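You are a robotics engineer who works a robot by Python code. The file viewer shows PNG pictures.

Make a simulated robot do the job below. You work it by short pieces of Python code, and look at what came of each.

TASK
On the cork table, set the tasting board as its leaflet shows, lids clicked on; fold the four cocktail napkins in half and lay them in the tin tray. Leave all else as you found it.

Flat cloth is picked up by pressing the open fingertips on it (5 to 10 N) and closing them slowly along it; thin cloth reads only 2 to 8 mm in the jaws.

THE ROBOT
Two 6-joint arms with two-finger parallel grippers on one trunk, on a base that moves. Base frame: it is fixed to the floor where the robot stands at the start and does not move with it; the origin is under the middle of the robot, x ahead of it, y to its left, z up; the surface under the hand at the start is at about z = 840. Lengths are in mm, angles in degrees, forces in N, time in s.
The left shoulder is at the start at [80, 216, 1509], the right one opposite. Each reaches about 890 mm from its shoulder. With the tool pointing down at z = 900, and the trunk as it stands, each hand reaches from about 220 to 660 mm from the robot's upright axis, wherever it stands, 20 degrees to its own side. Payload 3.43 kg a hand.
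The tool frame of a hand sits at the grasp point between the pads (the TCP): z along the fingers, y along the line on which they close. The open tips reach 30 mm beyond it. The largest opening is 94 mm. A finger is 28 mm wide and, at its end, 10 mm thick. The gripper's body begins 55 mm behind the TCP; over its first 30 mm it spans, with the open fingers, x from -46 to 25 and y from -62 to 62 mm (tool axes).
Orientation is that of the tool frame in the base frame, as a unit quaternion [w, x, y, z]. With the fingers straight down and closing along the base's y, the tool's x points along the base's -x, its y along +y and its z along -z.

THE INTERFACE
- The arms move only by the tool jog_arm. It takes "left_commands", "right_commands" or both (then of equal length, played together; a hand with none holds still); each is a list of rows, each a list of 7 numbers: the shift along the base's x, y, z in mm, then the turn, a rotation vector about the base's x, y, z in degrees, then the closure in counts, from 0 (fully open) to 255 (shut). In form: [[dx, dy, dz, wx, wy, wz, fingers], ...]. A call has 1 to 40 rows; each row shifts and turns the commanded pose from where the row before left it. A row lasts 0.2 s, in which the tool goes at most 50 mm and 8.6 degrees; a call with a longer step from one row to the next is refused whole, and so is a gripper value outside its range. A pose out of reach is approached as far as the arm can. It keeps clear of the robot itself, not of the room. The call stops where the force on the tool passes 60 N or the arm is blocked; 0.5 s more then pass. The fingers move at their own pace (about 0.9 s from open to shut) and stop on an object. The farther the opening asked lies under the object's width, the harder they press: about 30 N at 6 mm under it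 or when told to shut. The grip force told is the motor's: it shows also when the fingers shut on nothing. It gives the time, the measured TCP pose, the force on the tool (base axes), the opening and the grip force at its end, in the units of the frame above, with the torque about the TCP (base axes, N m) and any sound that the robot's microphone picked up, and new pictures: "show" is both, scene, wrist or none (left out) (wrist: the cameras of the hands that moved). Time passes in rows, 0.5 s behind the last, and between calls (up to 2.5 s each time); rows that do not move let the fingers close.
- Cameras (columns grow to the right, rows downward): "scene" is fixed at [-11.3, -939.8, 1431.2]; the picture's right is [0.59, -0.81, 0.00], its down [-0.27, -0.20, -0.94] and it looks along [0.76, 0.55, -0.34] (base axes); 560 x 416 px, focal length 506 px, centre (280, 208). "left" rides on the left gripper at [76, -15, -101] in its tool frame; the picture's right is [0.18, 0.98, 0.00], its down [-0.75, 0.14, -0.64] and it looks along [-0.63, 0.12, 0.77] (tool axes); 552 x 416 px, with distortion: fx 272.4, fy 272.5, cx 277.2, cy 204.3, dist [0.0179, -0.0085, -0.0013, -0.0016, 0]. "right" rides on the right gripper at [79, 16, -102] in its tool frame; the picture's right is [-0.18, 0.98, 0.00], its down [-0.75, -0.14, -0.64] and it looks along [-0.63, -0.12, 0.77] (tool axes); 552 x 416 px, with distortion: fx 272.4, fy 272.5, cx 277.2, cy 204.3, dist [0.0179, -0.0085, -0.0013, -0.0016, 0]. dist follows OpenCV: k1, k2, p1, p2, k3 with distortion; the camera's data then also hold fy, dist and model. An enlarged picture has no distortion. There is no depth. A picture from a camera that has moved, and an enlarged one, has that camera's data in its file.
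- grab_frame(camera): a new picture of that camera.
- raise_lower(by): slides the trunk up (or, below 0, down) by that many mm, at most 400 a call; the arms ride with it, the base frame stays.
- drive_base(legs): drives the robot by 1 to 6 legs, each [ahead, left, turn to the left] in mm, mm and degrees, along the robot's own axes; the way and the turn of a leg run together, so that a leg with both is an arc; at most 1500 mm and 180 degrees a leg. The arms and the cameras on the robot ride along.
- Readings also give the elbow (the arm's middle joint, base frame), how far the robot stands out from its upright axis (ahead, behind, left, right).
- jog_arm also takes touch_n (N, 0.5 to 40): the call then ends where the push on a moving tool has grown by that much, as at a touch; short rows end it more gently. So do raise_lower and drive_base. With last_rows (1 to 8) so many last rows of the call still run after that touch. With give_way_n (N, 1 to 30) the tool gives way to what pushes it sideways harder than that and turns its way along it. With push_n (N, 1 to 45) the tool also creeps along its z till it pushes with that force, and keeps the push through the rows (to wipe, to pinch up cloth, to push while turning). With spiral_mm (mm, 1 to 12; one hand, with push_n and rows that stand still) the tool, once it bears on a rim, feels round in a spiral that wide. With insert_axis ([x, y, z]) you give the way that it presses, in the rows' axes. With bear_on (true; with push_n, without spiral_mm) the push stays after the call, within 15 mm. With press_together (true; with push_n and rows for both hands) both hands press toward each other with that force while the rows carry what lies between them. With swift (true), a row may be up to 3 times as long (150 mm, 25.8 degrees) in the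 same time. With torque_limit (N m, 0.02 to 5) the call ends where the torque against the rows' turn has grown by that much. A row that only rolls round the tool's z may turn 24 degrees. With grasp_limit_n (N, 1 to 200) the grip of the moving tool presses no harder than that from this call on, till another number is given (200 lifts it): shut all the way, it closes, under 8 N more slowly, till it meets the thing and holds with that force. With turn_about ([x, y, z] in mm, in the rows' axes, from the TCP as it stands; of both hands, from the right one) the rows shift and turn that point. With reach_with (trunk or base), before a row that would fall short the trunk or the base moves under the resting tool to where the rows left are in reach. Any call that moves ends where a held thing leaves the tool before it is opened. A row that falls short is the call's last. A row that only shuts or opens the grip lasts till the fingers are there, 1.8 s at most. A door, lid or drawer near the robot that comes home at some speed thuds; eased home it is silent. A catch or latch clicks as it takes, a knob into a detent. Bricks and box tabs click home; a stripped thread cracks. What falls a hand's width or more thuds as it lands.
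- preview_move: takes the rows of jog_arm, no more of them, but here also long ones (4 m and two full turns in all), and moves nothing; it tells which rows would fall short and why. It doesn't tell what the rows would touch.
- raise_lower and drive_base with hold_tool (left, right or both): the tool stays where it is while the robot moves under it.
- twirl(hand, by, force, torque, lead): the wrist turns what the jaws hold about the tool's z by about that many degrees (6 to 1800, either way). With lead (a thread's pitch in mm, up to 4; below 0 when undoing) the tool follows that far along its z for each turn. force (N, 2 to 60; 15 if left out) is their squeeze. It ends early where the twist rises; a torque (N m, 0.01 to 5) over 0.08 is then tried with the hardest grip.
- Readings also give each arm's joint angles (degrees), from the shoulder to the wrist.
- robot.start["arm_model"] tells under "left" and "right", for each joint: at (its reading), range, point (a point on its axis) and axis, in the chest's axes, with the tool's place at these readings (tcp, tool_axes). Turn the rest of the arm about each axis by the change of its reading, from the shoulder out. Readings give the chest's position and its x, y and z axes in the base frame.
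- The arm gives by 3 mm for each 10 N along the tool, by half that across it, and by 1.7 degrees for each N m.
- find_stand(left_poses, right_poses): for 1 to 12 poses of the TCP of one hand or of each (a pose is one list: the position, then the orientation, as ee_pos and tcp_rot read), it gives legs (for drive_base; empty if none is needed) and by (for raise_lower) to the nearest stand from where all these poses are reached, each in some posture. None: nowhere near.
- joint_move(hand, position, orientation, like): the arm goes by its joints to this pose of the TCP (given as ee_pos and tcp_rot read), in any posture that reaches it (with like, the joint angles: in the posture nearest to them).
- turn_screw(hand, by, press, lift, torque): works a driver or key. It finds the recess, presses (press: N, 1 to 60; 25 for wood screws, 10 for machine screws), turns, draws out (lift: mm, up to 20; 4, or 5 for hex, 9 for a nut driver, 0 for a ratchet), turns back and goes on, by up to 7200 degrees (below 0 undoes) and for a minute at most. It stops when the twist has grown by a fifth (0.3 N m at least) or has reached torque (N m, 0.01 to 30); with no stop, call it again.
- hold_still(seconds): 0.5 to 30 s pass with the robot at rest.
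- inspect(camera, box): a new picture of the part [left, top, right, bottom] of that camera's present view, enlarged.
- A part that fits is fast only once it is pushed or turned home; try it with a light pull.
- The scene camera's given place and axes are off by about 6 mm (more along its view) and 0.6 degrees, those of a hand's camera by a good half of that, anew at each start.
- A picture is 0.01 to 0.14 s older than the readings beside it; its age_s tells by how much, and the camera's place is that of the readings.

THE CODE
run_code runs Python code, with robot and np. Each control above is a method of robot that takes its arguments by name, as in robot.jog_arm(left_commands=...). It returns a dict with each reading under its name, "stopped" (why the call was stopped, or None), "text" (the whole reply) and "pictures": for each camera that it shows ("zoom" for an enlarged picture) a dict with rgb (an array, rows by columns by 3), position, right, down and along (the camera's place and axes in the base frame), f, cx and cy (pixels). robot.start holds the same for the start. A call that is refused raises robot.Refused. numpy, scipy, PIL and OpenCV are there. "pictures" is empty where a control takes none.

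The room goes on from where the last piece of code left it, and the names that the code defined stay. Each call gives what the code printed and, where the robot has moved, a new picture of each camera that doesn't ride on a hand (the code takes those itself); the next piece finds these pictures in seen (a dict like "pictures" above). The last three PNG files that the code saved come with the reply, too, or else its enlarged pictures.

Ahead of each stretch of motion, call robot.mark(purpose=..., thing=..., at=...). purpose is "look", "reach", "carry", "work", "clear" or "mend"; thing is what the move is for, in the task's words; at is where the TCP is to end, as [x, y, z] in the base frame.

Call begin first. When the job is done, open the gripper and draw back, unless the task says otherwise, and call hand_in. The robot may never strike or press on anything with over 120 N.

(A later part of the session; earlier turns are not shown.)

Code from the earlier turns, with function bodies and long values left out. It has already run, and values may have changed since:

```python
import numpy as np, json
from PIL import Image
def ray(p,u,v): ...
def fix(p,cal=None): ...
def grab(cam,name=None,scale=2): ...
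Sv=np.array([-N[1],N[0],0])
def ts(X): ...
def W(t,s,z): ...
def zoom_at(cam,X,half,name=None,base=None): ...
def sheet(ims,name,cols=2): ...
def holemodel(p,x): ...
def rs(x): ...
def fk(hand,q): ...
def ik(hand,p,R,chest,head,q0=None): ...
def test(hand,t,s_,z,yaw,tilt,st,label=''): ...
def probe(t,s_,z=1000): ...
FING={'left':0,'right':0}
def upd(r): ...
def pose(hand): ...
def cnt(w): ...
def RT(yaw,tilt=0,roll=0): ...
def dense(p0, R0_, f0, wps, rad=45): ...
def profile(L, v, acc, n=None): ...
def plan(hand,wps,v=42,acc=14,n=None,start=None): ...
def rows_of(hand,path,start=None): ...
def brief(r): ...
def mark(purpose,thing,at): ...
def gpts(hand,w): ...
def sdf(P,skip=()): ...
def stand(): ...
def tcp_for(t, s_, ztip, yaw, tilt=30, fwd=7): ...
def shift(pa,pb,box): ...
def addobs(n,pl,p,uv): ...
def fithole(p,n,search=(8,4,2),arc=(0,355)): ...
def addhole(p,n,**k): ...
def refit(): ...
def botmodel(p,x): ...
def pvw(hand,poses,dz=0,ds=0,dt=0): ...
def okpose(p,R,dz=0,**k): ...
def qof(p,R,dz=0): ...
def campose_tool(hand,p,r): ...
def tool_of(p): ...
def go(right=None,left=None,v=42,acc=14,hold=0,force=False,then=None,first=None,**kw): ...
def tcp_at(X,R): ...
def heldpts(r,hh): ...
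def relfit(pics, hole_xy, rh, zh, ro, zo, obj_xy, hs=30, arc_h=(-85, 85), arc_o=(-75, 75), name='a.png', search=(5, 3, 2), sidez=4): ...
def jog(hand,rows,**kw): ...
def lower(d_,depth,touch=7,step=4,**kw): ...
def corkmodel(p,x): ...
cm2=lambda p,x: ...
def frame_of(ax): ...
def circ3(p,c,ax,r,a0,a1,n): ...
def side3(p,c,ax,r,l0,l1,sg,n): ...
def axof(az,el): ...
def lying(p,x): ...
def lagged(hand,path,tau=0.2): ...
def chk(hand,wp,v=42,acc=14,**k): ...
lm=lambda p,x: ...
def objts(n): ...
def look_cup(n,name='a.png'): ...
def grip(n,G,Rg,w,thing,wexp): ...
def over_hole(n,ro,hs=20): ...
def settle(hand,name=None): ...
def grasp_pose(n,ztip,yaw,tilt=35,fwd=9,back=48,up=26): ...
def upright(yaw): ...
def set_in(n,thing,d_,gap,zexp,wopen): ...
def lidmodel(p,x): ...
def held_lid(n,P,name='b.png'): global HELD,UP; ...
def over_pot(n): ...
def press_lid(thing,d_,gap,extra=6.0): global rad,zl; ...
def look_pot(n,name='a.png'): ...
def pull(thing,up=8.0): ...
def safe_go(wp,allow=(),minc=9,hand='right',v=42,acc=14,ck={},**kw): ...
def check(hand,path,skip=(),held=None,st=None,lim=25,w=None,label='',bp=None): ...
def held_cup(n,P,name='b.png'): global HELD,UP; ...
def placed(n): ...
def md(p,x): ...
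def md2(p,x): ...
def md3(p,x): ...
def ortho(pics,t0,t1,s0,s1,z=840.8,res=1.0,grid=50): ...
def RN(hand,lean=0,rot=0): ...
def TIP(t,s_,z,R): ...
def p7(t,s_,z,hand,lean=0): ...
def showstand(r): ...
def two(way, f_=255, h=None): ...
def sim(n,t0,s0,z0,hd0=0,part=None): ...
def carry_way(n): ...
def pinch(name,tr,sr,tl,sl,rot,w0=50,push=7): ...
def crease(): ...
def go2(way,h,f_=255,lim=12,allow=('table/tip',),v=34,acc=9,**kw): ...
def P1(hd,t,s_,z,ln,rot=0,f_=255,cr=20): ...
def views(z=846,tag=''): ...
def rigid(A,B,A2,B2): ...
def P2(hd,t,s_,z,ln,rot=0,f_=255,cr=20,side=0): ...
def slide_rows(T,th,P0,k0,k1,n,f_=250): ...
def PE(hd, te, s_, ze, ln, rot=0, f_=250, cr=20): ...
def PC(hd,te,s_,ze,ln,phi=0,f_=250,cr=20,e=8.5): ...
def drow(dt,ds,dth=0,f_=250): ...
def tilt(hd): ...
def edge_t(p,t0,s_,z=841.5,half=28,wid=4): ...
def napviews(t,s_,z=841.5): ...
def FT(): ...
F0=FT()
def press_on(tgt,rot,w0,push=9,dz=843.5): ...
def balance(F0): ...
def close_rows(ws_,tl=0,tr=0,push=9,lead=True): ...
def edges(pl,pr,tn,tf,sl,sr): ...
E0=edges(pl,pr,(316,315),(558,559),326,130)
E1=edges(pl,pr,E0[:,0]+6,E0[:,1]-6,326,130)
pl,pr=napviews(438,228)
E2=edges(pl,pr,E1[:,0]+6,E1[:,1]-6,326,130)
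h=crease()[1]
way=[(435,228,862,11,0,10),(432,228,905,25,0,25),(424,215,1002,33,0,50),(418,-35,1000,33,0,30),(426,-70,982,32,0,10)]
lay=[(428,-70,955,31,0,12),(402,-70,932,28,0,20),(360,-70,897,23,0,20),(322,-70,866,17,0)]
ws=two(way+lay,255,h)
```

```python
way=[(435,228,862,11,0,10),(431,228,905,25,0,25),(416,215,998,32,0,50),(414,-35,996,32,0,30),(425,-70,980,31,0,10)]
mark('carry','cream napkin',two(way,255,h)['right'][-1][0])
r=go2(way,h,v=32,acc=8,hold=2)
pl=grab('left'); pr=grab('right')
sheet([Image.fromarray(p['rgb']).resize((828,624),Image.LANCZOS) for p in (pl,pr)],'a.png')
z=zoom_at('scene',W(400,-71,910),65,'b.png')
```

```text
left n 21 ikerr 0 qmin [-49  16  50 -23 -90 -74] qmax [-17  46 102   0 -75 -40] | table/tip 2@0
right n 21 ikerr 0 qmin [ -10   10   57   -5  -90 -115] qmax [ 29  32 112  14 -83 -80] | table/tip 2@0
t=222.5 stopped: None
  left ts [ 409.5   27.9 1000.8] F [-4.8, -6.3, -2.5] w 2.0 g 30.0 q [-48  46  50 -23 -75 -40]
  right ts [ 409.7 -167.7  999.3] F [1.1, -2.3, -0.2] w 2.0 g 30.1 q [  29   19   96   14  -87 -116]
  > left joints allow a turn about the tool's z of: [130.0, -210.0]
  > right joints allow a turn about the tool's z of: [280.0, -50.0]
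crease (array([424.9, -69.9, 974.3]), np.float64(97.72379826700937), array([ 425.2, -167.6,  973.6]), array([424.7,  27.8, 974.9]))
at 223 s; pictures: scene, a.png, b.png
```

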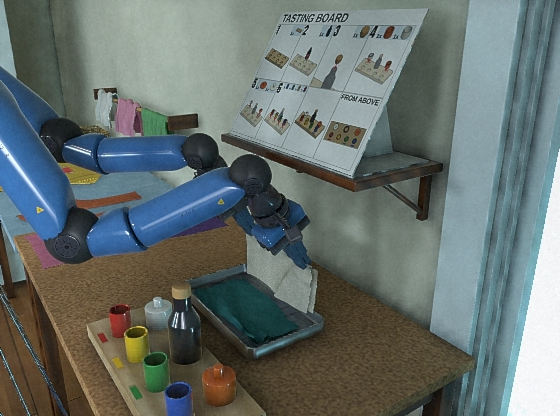

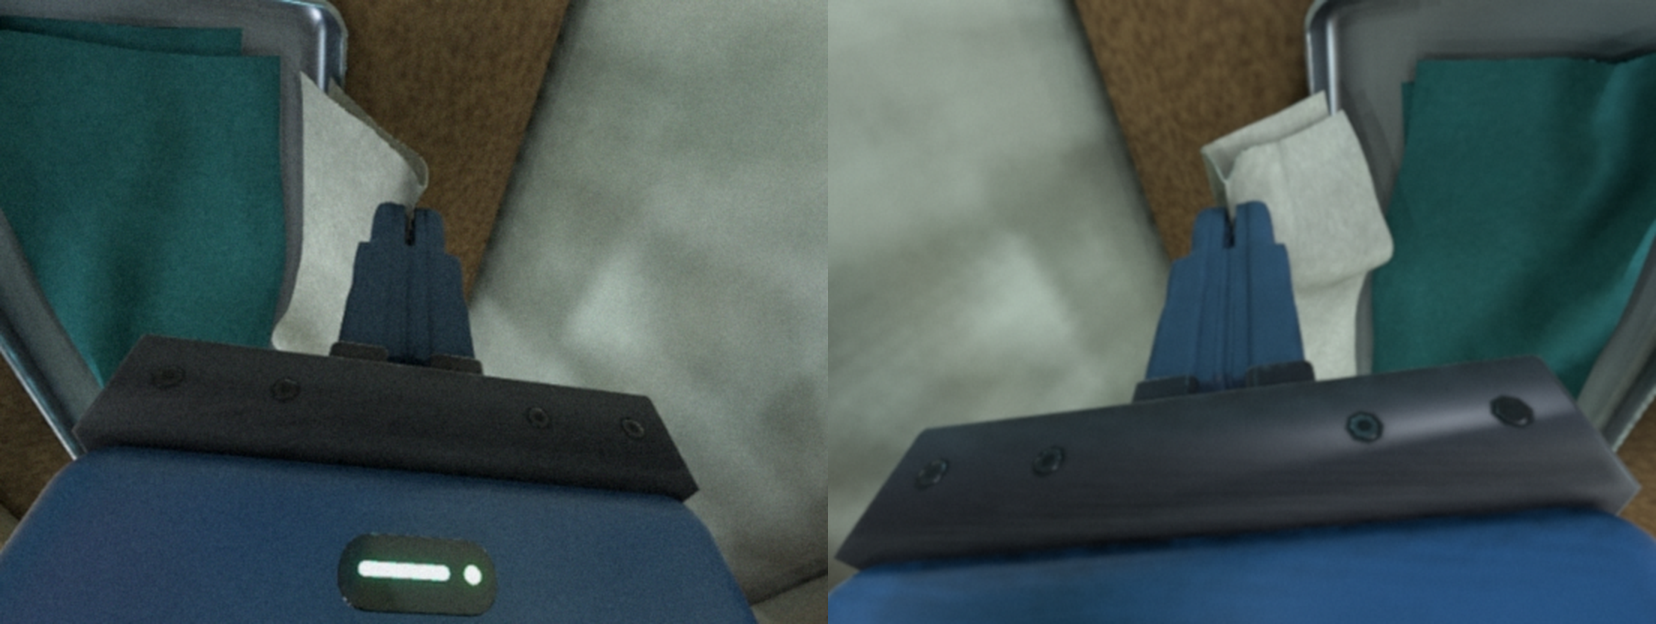

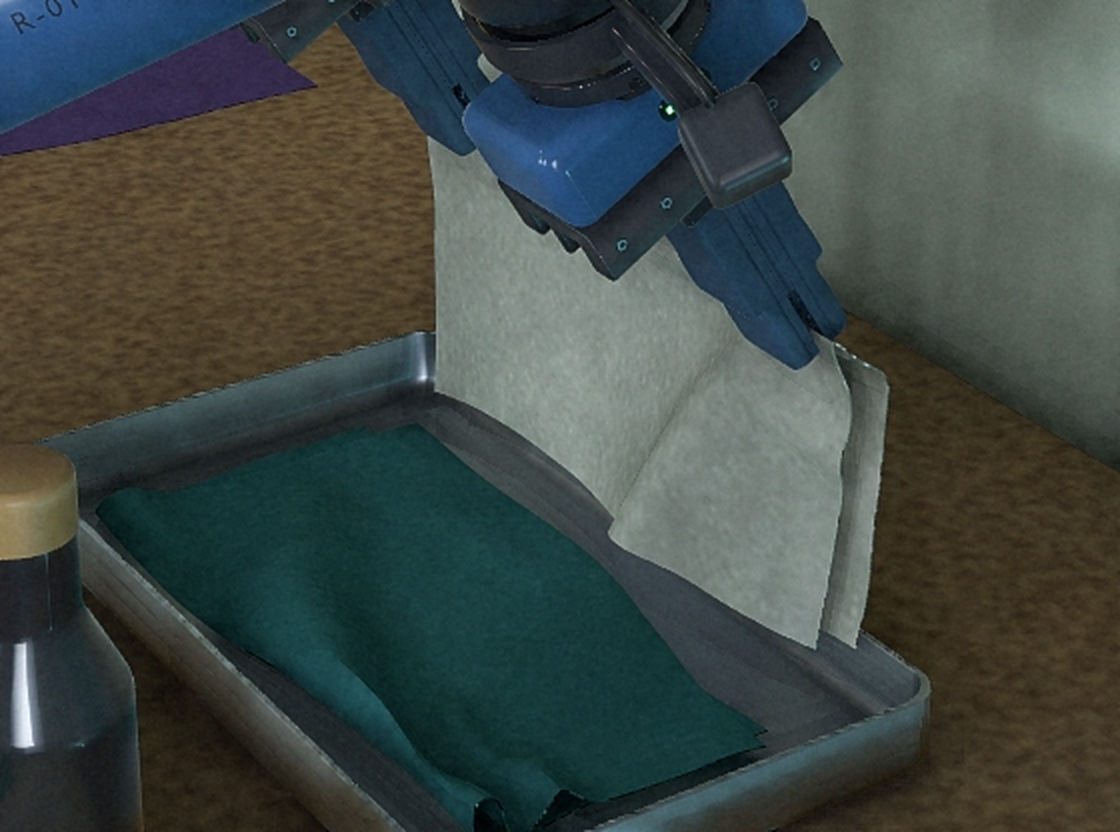

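```python
print(z['rgb'].shape)
def tri2(pairs):
    A_=np.zeros((3,3)); b_=np.zeros(3); rs=[]
    for p,u,v in pairs:
        pf=fix(p); d=np.asarray(ray(pf,u,v)).ravel()[-3:]; d=d/np.linalg.norm(d); M=np.eye(3)-np.outer(d,d); A_+=M; b_+=M@pf['position']; rs.append((M,pf['position']))
    X=np.linalg.solve(A_,b_); return ts(X).round(1),round(float(sum(np.linalg.norm(M@(X-c)) for M,c in rs)),1)
k=z['rgb'].shape[1]/1120
for nm,a,b in (('nearR',(z,817*k,650*k),(pr,512/1.5,110/1.5)),('farR',(z,856*k,646*k),(pr,497/1.5,91/1.5)),('pleat',(z,610*k,535*k),(pr,565/1.5,255/1.5)),('nearL',(z,436*k,392*k),(pl,301/1.5,71/1.5))):
    print(nm,tri2([a,b]))
```

```text
(416, 560, 3)
nearR (array([ 428.8, -178.2,  864.5]), 0.0)
farR (array([ 435.1, -188.7,  869. ]), 1.9)
pleat (array([ 393.8, -112. ,  885.6]), 1.1)
nearL (array([425.1,  54.6, 856.8]), 1.1)
at 223 s; pictures: none, as the robot has not moved
```

```python
lay=[(423,-70,954,30,0,10),(400,-70,930,27,0.6,20),(360,-70,897,22,1.4,20),(316,-70,866,15,2.3)]
mark('carry','cream napkin',two(lay,255,h)['right'][-1][0])
r=go2(lay,h,v=18,acc=6)
pl,pr=views(z=849); z=zoom_at('scene',W(350,-71,860),60,'b.png')
```

```text
left n 12 ikerr 0 qmin [-53  39  45 -23 -77 -40] qmax [-49  46  49 -12 -72 -34] | 
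right n 12 ikerr 0 qmin [  29   10   93    8  -90 -123] qmax [  32   19   96   14  -85 -116] | 
t=225.4 stopped: None
  left ts [304.1  27.6 894. ] F [-3.7, -5.3, -0.8] w 2.0 g 29.8 q [-53  39  47 -12 -77 -33]
  right ts [ 312.3 -167.2  894.9] F [3.2, -4.3, 1.7] w 2.0 g 30.4 q [  32   10   93    8  -90 -122]
  > left joints allow a turn about the tool's z of: [130.0, -200.0]
  > right joints allow a turn about the tool's z of: [290.0, -50.0]
crease (array([315.9, -69.8, 865.5]), np.float64(97.45342359269763), array([ 319.9, -167.1,  865.9]), array([312. ,  27.6, 865.1]))
at 226 s; pictures: scene, a.png, c.png, b.png
```

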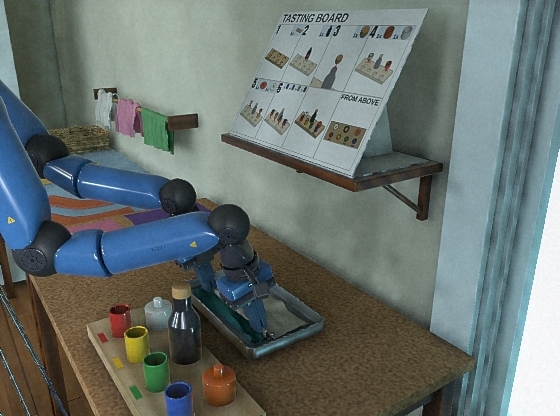

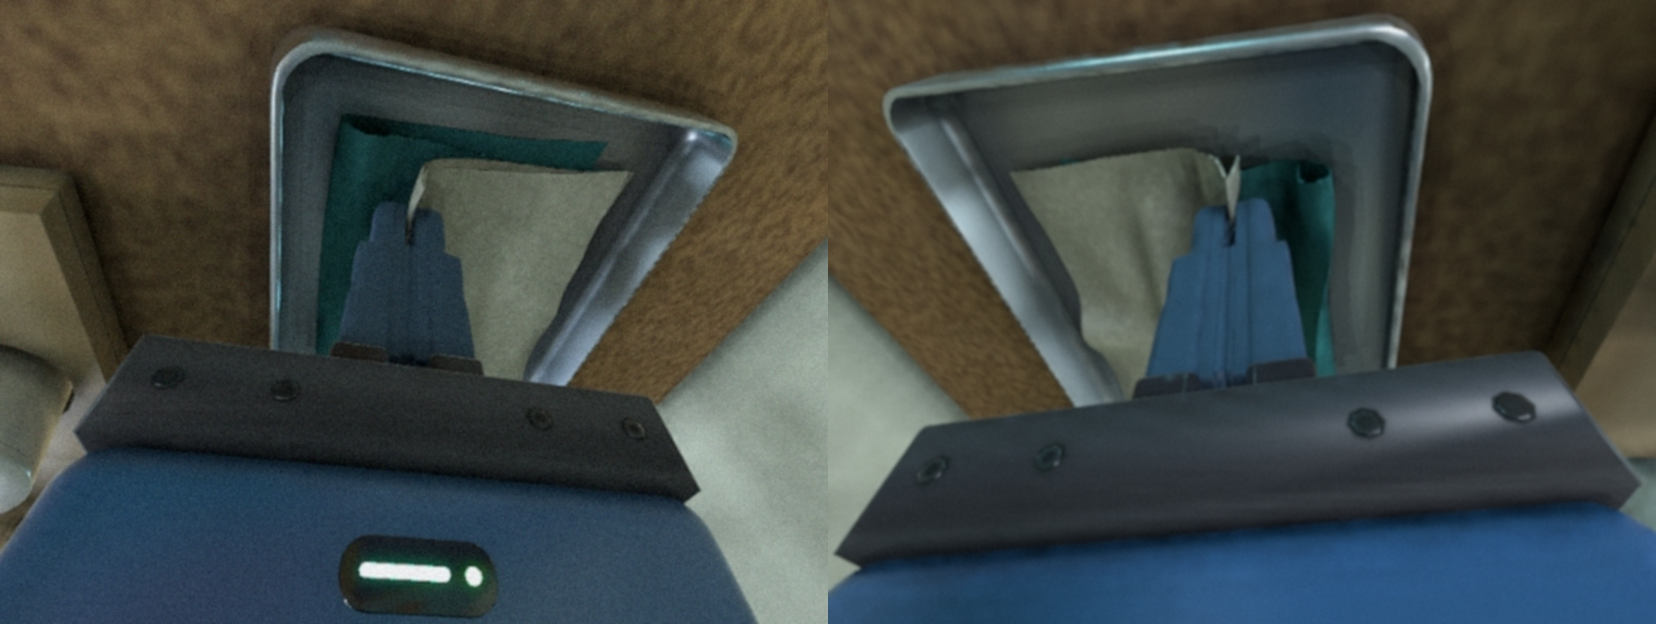

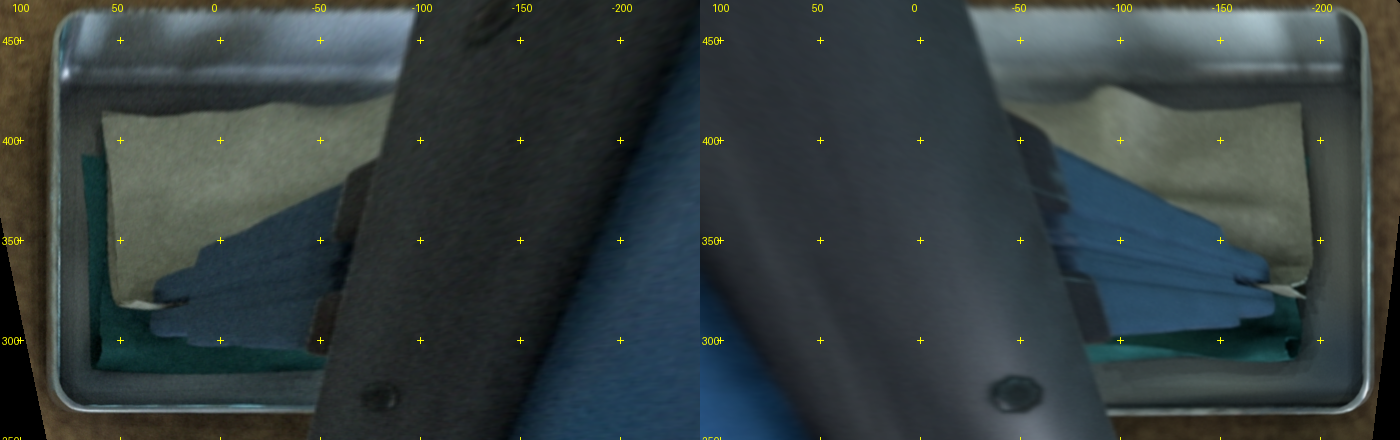

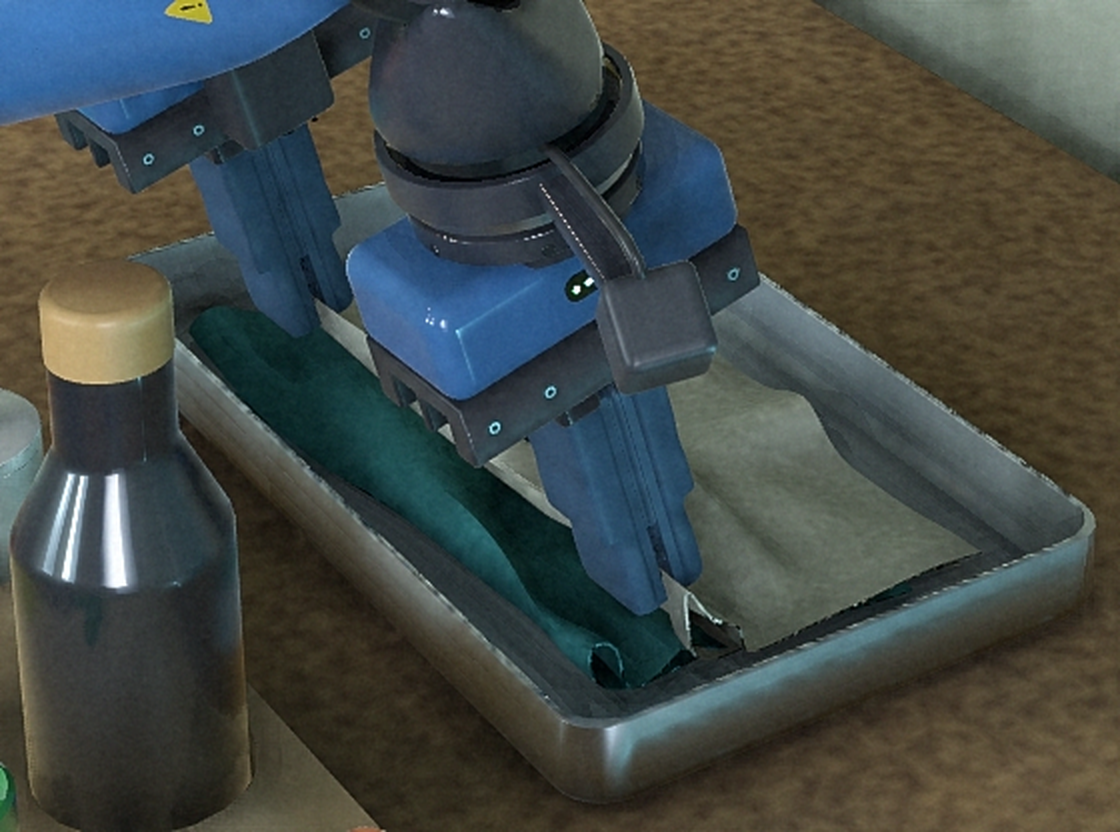

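```python
def release(name,t_,s_,z_,ln,rot,up=50,w=20):
    f_=cnt(w); way=[(t_,s_,z_,ln,rot)]
    mark('carry',name+' napkin',two(way,255,h)['right'][-1][0])
    r=go2(way,h,v=8,acc=5,then=[f_])
    way=[(t_-5,s_,z_+22,ln,rot,10),(t_-4,s_+15,z_+up,ln+2,0)]
    mark('clear',name+' napkin',two(way,f_,h)['right'][-1][0])
    return go2(way,h,f_=f_,v=25,acc=9,lim=10)
r=release('cream',309,-70,862,15,1.5)
pl,pr=views(z=849); z=zoom_at('scene',W(350,-71,860),60,'b.png')
```

```text
left n 3 ikerr 0 qmin [-53  38  47 -12 -77 -34] qmax [-53  39  48 -12 -77 -33] | trayN/finger 16@2, table/tip 19@2
right n 3 ikerr 0 qmin [  32    9   93    8  -90 -123] qmax [  32   10   94    8  -90 -123] | table/tip 19@2
t=226.8 stopped: None
  left ts [299.2  27.6 890.7] F [-3.6, -4.0, -1.1] w 20.1 g 0.1 q [-53  38  48 -12 -77 -34]
  right ts [ 303.5 -168.6  891. ] F [1.2, -6.8, 0.8] w 20.1 g 0.1 q [  32    8   94    8  -89 -123]
  > left joints allow a turn about the tool's z of: [130.0, -200.0]
  > right joints allow a turn about the tool's z of: [290.0, -50.0]
crease (array([309.2, -70.7, 861.9]), np.float64(98.14206986897632), array([ 311.5, -168.8,  862.1]), array([306.9,  27.5, 861.7]))
left n 5 ikerr 0 qmin [-53  34  49 -13 -88 -38] qmax [-53  38  65 -12 -78 -34] | trayN/finger 11@0, trayN/tip 15@0
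right n 5 ikerr 0 qmin [  31    7   95    8  -97 -123] qmax [  33    8  105    9  -90 -119] | trayN/finger 14@0, trayN/tip 19@0
t=228.3 stopped: None
  left ts [296.1  41.6 941.1] F [-5.2, -3.8, -2.1] w 20.1 g 0.0 q [-53  34  64 -13 -88 -38]
  right ts [ 296.2 -151.9  940.6] F [0.8, -5.3, -2.5] w 20.1 g 0.1 q [  31    7  105    8  -97 -119]
  > left joints allow a turn about the tool's z of: [130.0, -210.0]
  > right joints allow a turn about the tool's z of: [290.0, -50.0]
crease (array([304.8, -55.1, 912.1]), np.float64(96.81862896280954), array([ 304.8, -151.9,  911.8]), array([304.7,  41.7, 912.4]))
at 228 s; pictures: scene, a.png, c.png, b.png
```

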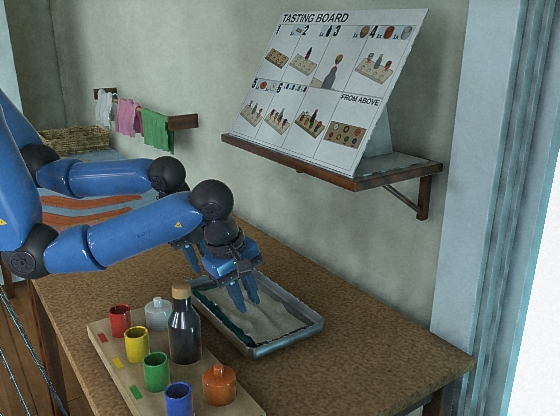

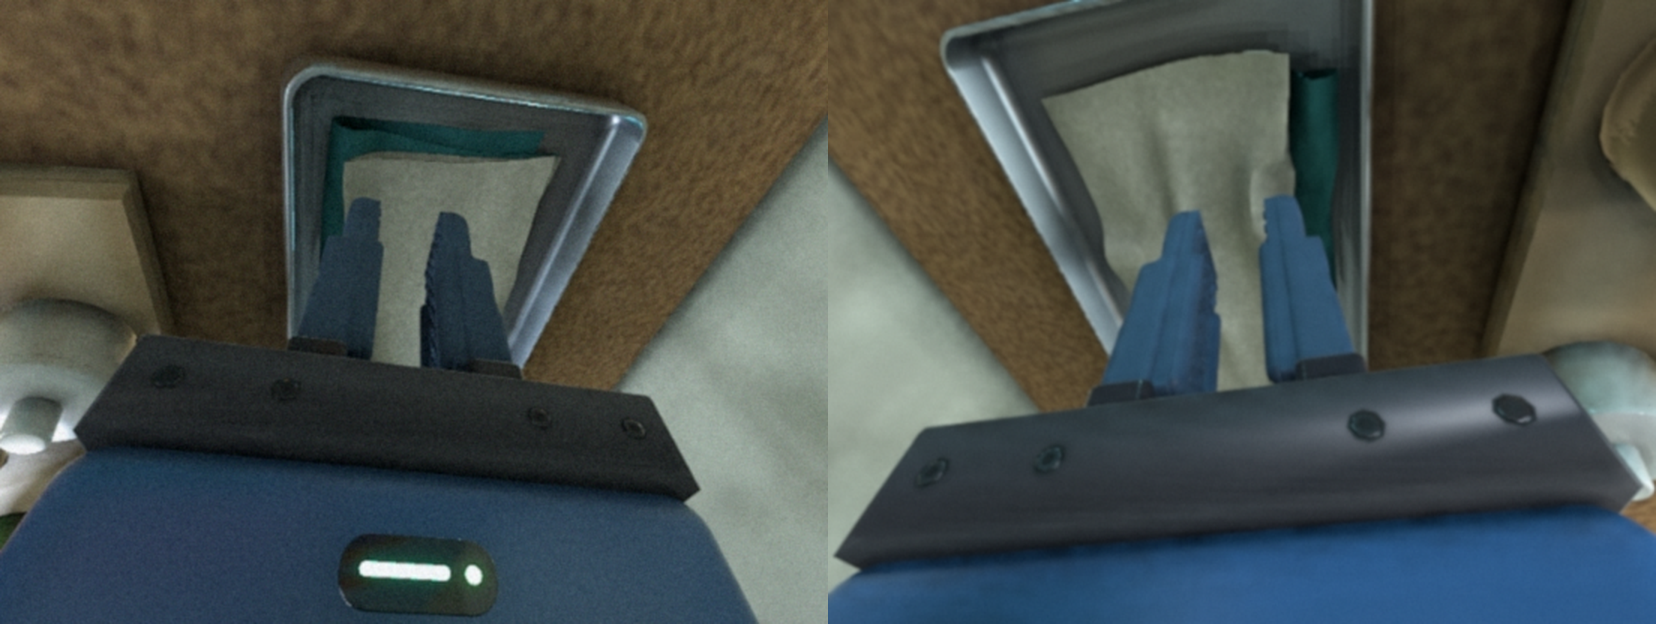

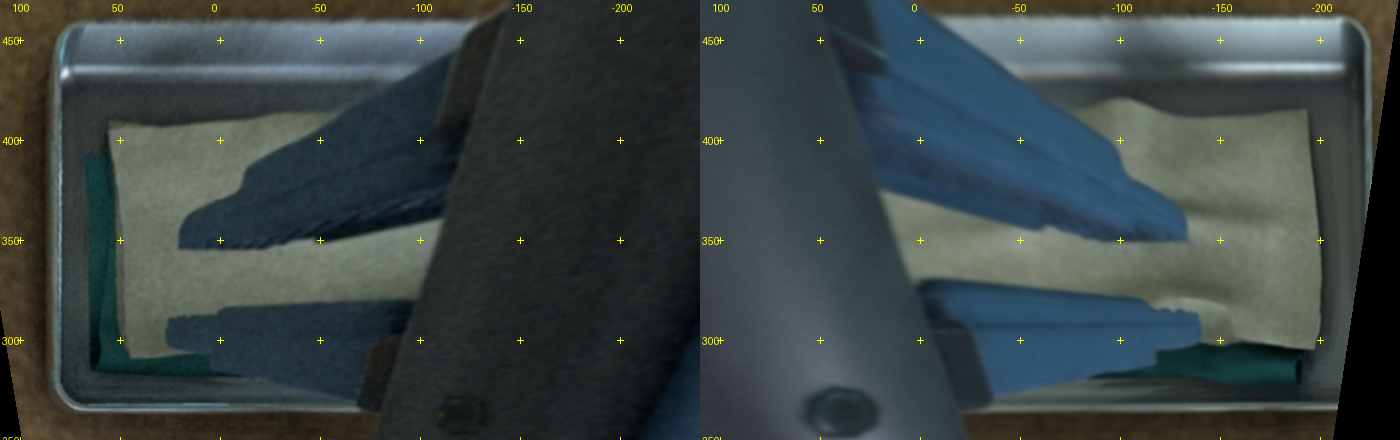

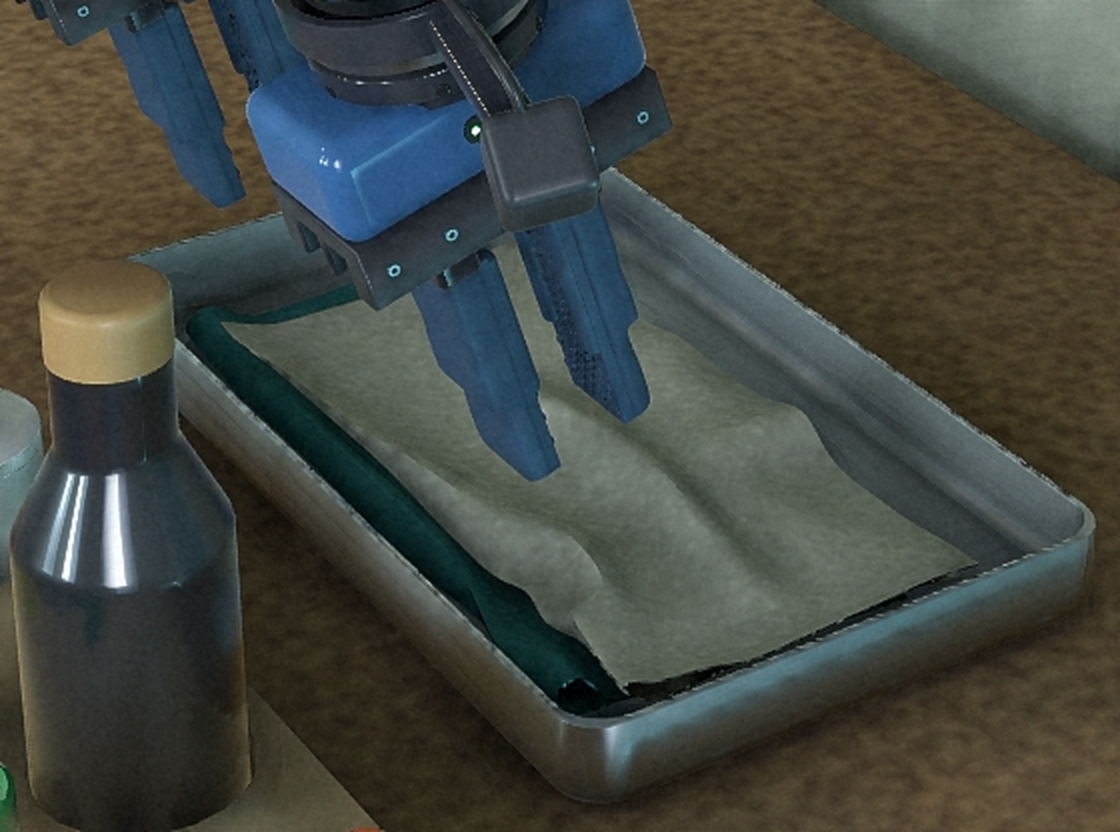

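```python
way=[(308,10,932,16,0,40),(285,330,935,9,0,100),(158,508,895,0,0,40),(155,510,846.5,0,0)]
ws=two(way,cnt(38),98)
for hd in ws: chk(hd,ws[hd],v=44,acc=12,lim=40,label=hd)
print(robot.preview_move(**{hd+'_commands':rows_of(hd,plan(hd,ws[hd],44,12,22)) for hd in ws})['text'])
zl=zoom_at('left',W(405,50,848),30); zr=zoom_at('right',W(410,-185,848),30)
sheet([Image.fromarray(p['rgb']) for p in (zl,zr)],'a.png')
```

```text
left n 19 ikerr 0 qmin [ -52  -11   66  -13 -112 -117] qmax [ 27  33 122   1 -89 -39] | table/tip 6@18, table/finger 26@18
left lag n 22 ikerr 0 qmin [ -53  -11   65  -13 -112 -117] qmax [ 26  33 122   1 -88 -38] | table/tip 7@21, table/finger 27@21
right n 19 ikerr 0 qmin [ -55    1   86   -4 -110 -118] qmax [ 31  14 117   8 -98 -35] | table/tip 6@18, table/finger 26@18, bottle/body 30@0
right lag n 22 ikerr 0 qmin [ -55    1   86   -4 -110 -119] qmax [ 31  14 117   8 -98 -35] | table/tip 7@21, table/finger 27@21, bottle/body 30@0
every row is in reach
at 228 s; pictures: scene, a.png
```

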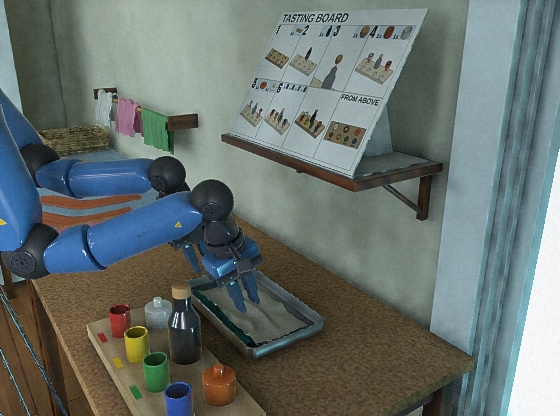

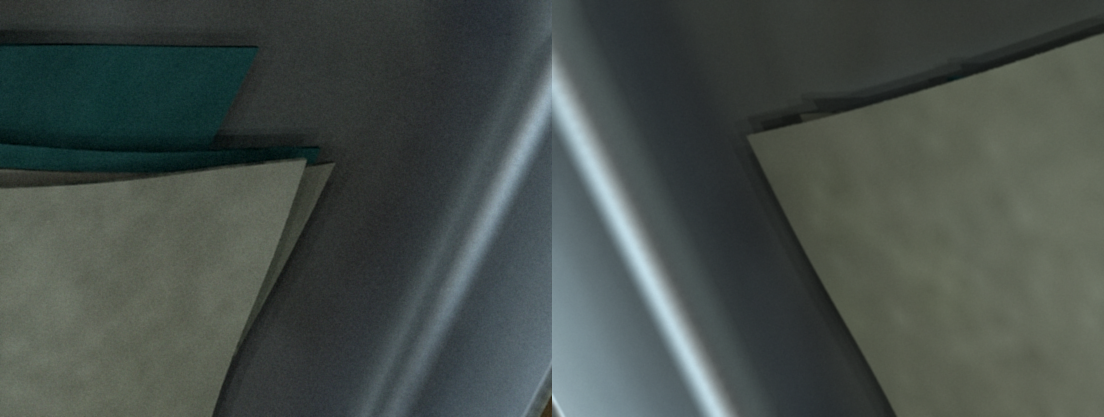

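```python
mark('reach','pink napkin',ws['right'][-1][0])
r=go(right=ws['right'],left=ws['left'],v=44,acc=10); print(crease())
pl,pr=napviews(155,510); print(tilt('left'),tilt('right')); F0=FT()
for nm,p,ss in (('L',pl,(622,608,590,570)),('R',pr,(398,412,430,450))):
    for s_ in ss: print(nm,s_,edge_t(p,31,s_,half=20),edge_t(p,279,s_,half=20))
z=zoom_at('scene',W(350,-71,860),60,'b.png')
```

```text
t=232.7 stopped: None
  left ts [155.2 608.6 875.9] F [-3.2, -2.3, -0.9] w 37.7 g 0.1 q [  27  -11  114    0 -103 -117]
  right ts [154.5 412.3 876.8] F [-0.7, -6.2, 1.1] w 37.7 g 0.0 q [-55  14  86   0 -99 -34]
  > left joints allow a turn about the tool's z of: [50.0, -290.0]
  > right joints allow a turn about the tool's z of: [200.0, -130.0]
(array([154.9, 510.5, 846.4]), np.float64(98.06298964841253), array([154.6, 412.4, 846.8]), array([155.2, 608.5, 845.9]))
(0.09, -0.07) (0.29, 0.22)
L 622 (26.9, 0.3) (270.6, 0.3)
L 608 (28.9, 0.31) (271.4, 0.31)
L 590 (31.4, 0.29) (272.4, 0.3)
L 570 (32.1, 0.3) (274.6, 0.31)
R 398 (38.1, 0.03) (276.9, 0.29)
R 412 (31.6, 0.33) (275.6, 0.32)
R 430 (33.1, 0.28) (275.6, 0.3)
R 450 (34.4, 0.34) (276.9, 0.33)
at 233 s; pictures: scene, a.png, c.png, b.png
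```

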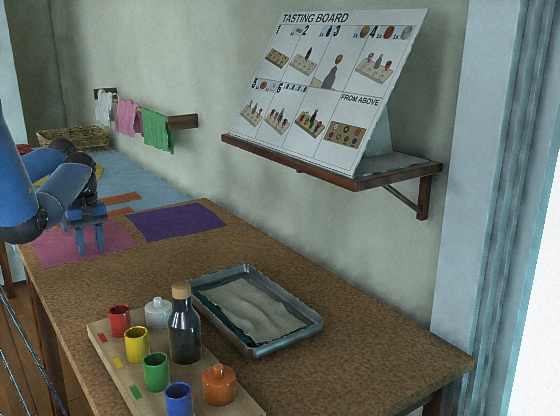

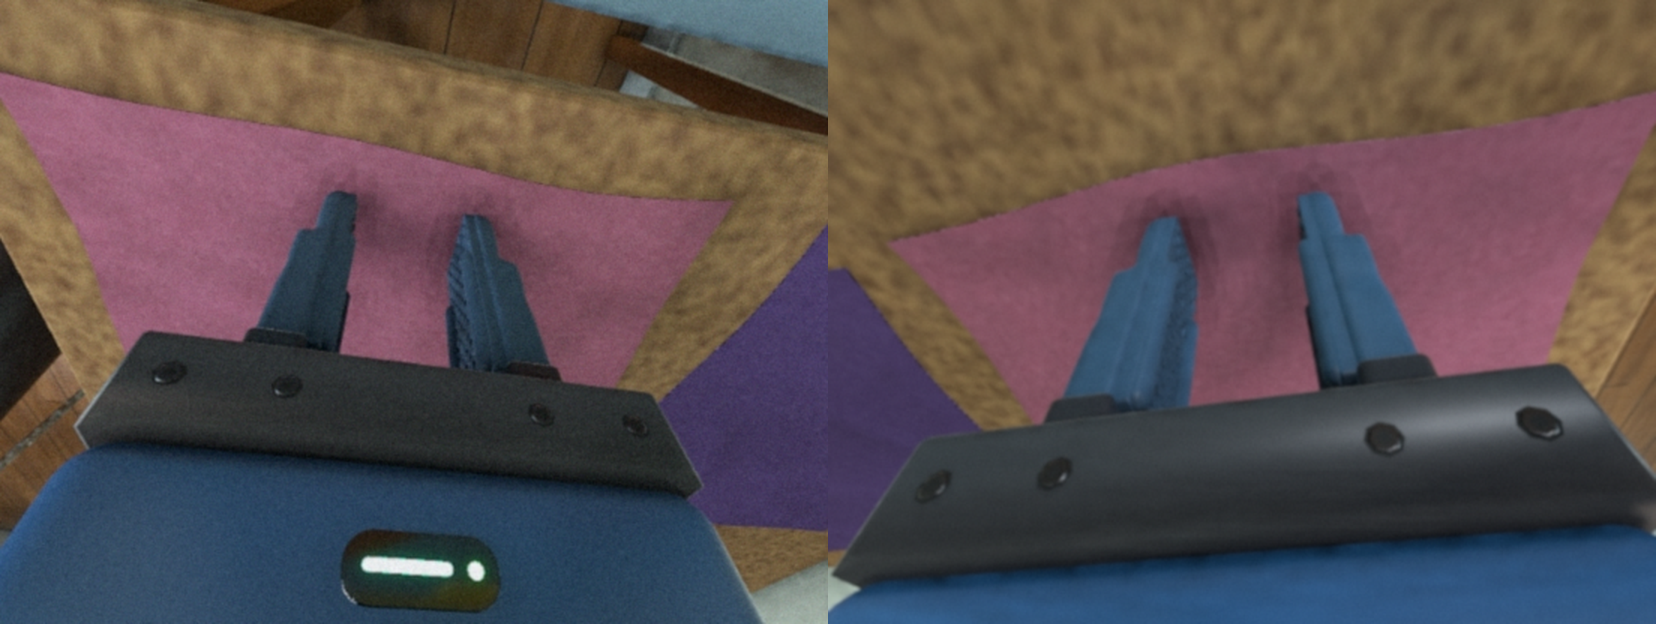

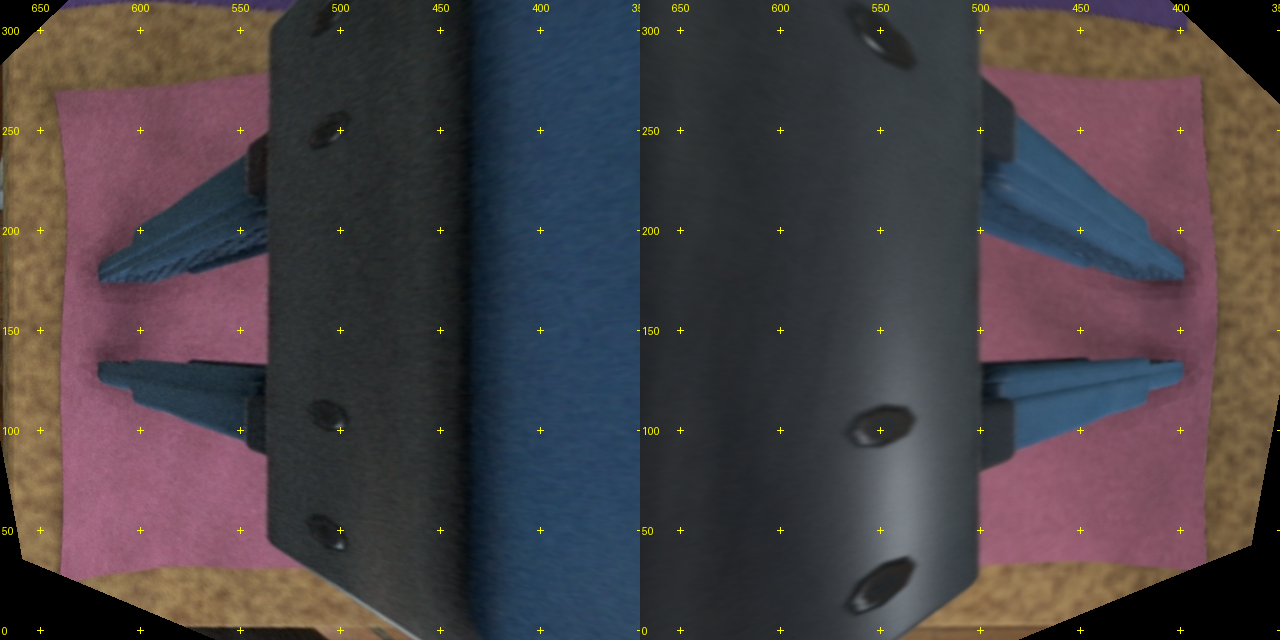

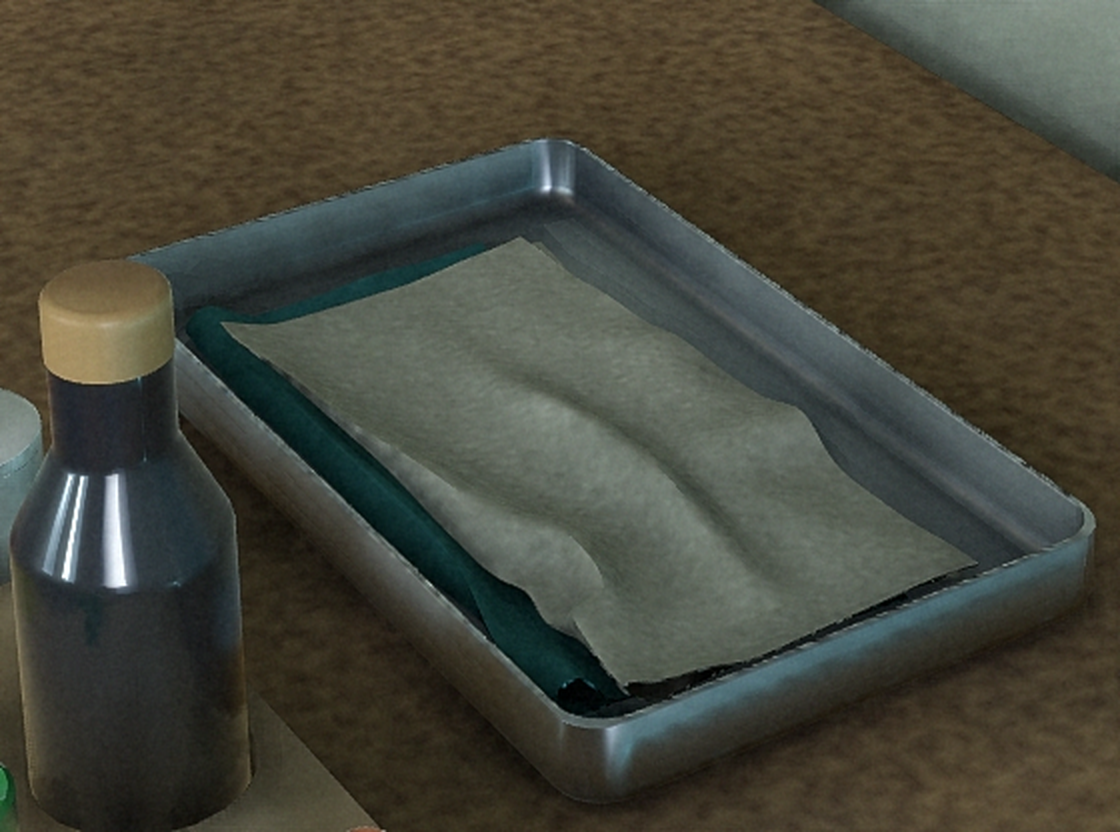

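```python
E0=edges(pl,pr,(29,32),(271,276),608,416); print(E0)
mark('work','pink napkin',TIP(153,414.5,841.5,RN('right')))
FING['left']=FING['right']=float(round(cnt(38)))
r=press_on({'left':(149.2,610.5),'right':(152.8,414.5)},1.1,38,push=8); print(crease()); balance(F0)
```

```text
[[ 28.6 271.4]
 [ 32.2 275.5]]
t=233.9 stopped: None
  left ts [149.5 610.5 871.2] F [-2.3, -0.1, 6.9] w 37.7 g 0.1 q [  27  -12  114    0 -102 -117]
  right ts [153.7 414.5 871.4] F [0.7, -9.2, 9.5] w 37.7 g 0.1 q [-55  14  84   0 -98 -36]
  > left joints allow a turn about the tool's z of: [50.0, -280.0]
  > right joints allow a turn about the tool's z of: [200.0, -130.0]
(array([151.7, 512.5, 841.3]), np.float64(98.13858609013516), array([153.8, 414.4, 841.4]), array([149.6, 610.6, 841.2]))
left dF [0.9 2.2 7.8] dT.s -0.110 dT.t 0.050 centre of push t +14 s +6 tilt (0.2, 0.28)
right dF [ 1.4 -3.   8.4] dT.s 0.088 dT.t -0.052 centre of push t -10 s -6 tilt (0.19, -0.13)
at 234 s; pictures: scene
```

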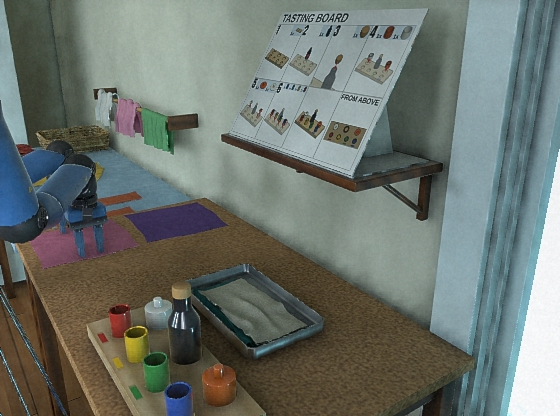

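```python
r=close_rows([31.5,25,18.5],push=8); balance(F0)
pl,pr=napviews(152,512); E1=edges(pl,pr,E0[:,0]+7,E0[:,1]-7,608,416); print(E1-E0,E1.mean(1),crease())
```

```text
t=236.4 stopped: None
  left ts [148.3 610.2 871.2] F [-4.9, -2.0, 6.5] w 17.3 g 0.2 q [  27  -12  114    0 -102 -116]
  right ts [153.4 414.9 871.4] F [0.3, -7.1, 7.6] w 17.7 g 0.1 q [-55  14  84   0 -98 -36]
  > left joints allow a turn about the tool's z of: [50.0, -280.0]
  > right joints allow a turn about the tool's z of: [200.0, -130.0]
left dF [-1.7  0.3  7.4] dT.s -0.145 dT.t 0.041 centre of push t +20 s +6 tilt (-0.03, 0.16)
right dF [ 1.  -0.9  6.5] dT.s 0.266 dT.t -0.148 centre of push t -41 s -23 tilt (0.23, 0.12)
[[  4.4 -12.2]
 [  9.2  -7.5]] [146.  154.8] (array([150.9, 512.6, 841.3]), np.float64(97.66446564482817), array([153.5, 415. , 841.4]), array([148.2, 610.2, 841.2]))
at 236 s; pictures: scene, a.png, c.png
```

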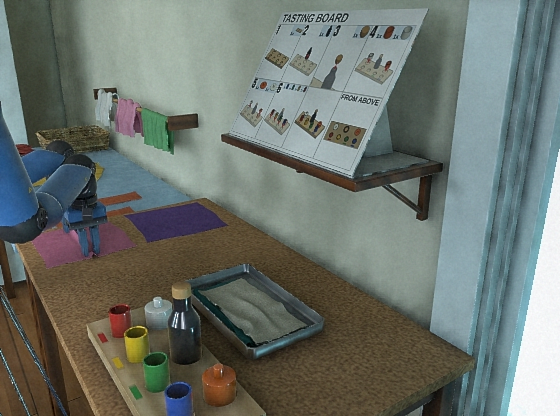

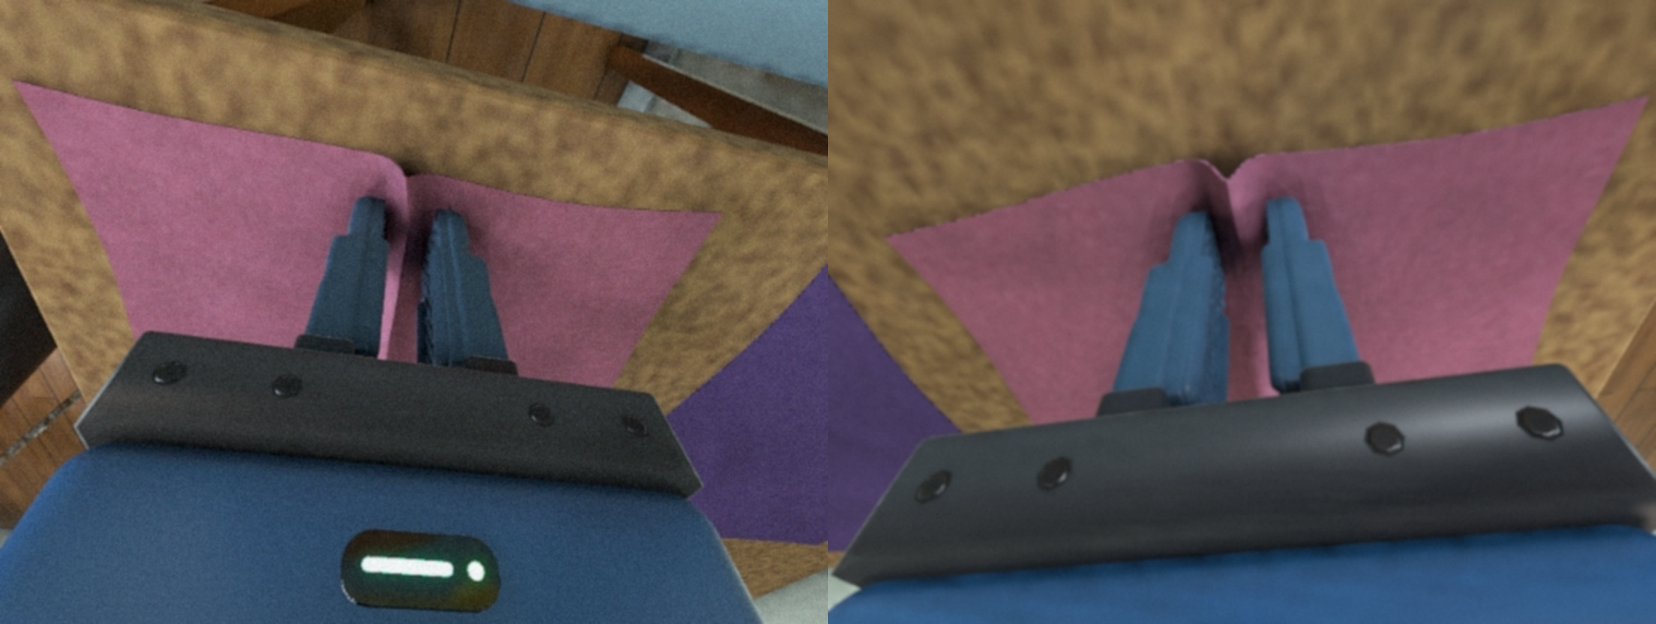

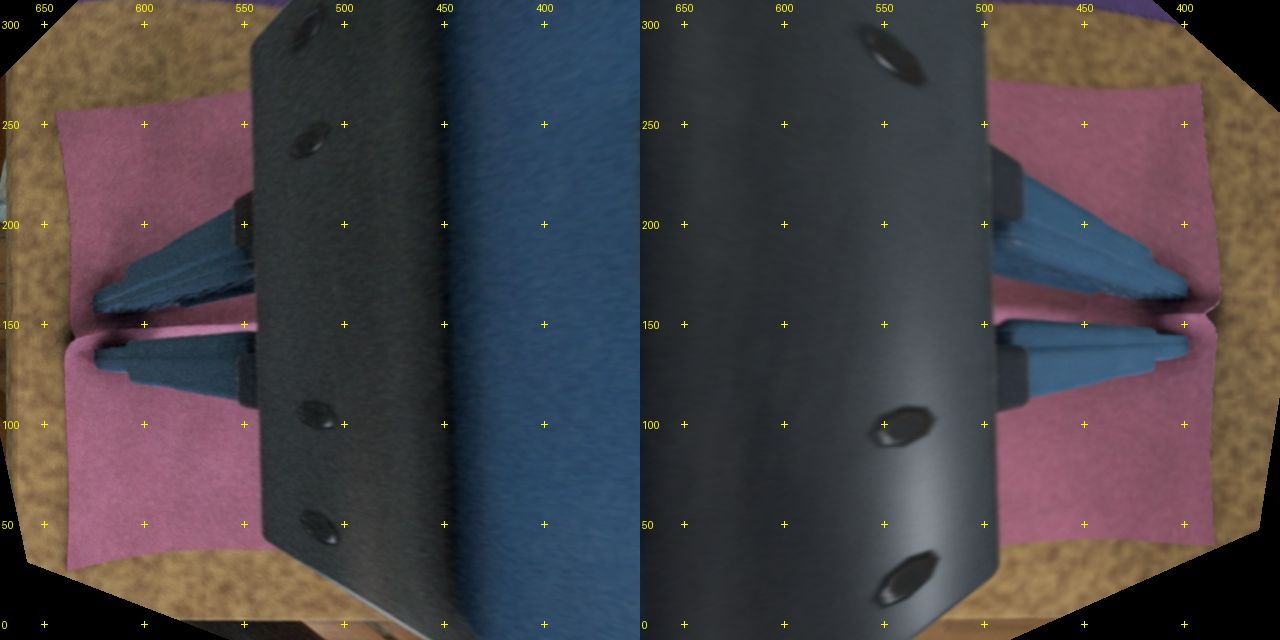

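```python
r=close_rows([11.5,5,0,0],push=6.5)
pl,pr=napviews(152,512); E2=edges(pl,pr,E1[:,0]+7,E1[:,1]-7,608,416); print(E2-E0,E2.mean(1),crease())
h=crease()[1]
way=[(152,512,865,3,1.2,10),(185,492,940,11,1,40),(300,380,1000,25,0,70),(412,-30,998,31,0,40),(425,-70,988,31,0,10)]
ws=two(way,255,h)
for hd in ws: chk(hd,ws[hd],v=36,acc=8,lim=30,label=hd,w=4)
print(robot.preview_move(**{hd+'_commands':rows_of(hd,plan(hd,ws[hd],36,8,28)) for hd in ws})['text'])
```

```text
t=238.8 stopped: None
  left ts [148.6 610.1 871.2] F [-5.3, -3.9, 6.8] w 2.0 g 30.5 q [  28  -12  114    0 -102 -116]
  right ts [153.1 415.  871.4] F [-0.6, -5.3, 5.0] w 2.0 g 29.8 q [-55  14  84   0 -98 -36]
  > left joints allow a turn about the tool's z of: [50.0, -280.0]
  > right joints allow a turn about the tool's z of: [200.0, -130.0]
[[ 10.9 -17.4]
 [ 15.2 -13.6]] [146.7 154.7] (array([150.9, 512.6, 841.3]), np.float64(97.4905925344493), array([153.1, 415.1, 841.4]), array([148.7, 610. , 841.2]))
left n 26 ikerr 0 qmin [ -49  -13   52  -23 -109 -117] qmax [ 28  46 131   5 -77 -41] | table/tip 5@0, shelf/body 19@25, table/finger 25@0
left lag n 29 ikerr 0 qmin [ -48  -12   52  -23 -108 -117] qmax [ 28  46 131   5 -77 -41] | table/tip 3@0, shelf/body 19@28, table/finger 23@0
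right n 26 ikerr 0 qmin [ -56    4   85  -16 -109 -115] qmax [ 29  19 122  14 -89 -35] | table/tip 5@0, shelf/body 19@25, table/finger 25@0
right lag n 29 ikerr 0 qmin [ -56    4   85  -15 -109 -115] qmax [ 29  19 122  14 -89 -35] | table/tip 3@0, shelf/body 19@28, table/finger 23@0
every row is in reach
at 239 s; pictures: scene, a.png, c.png
```

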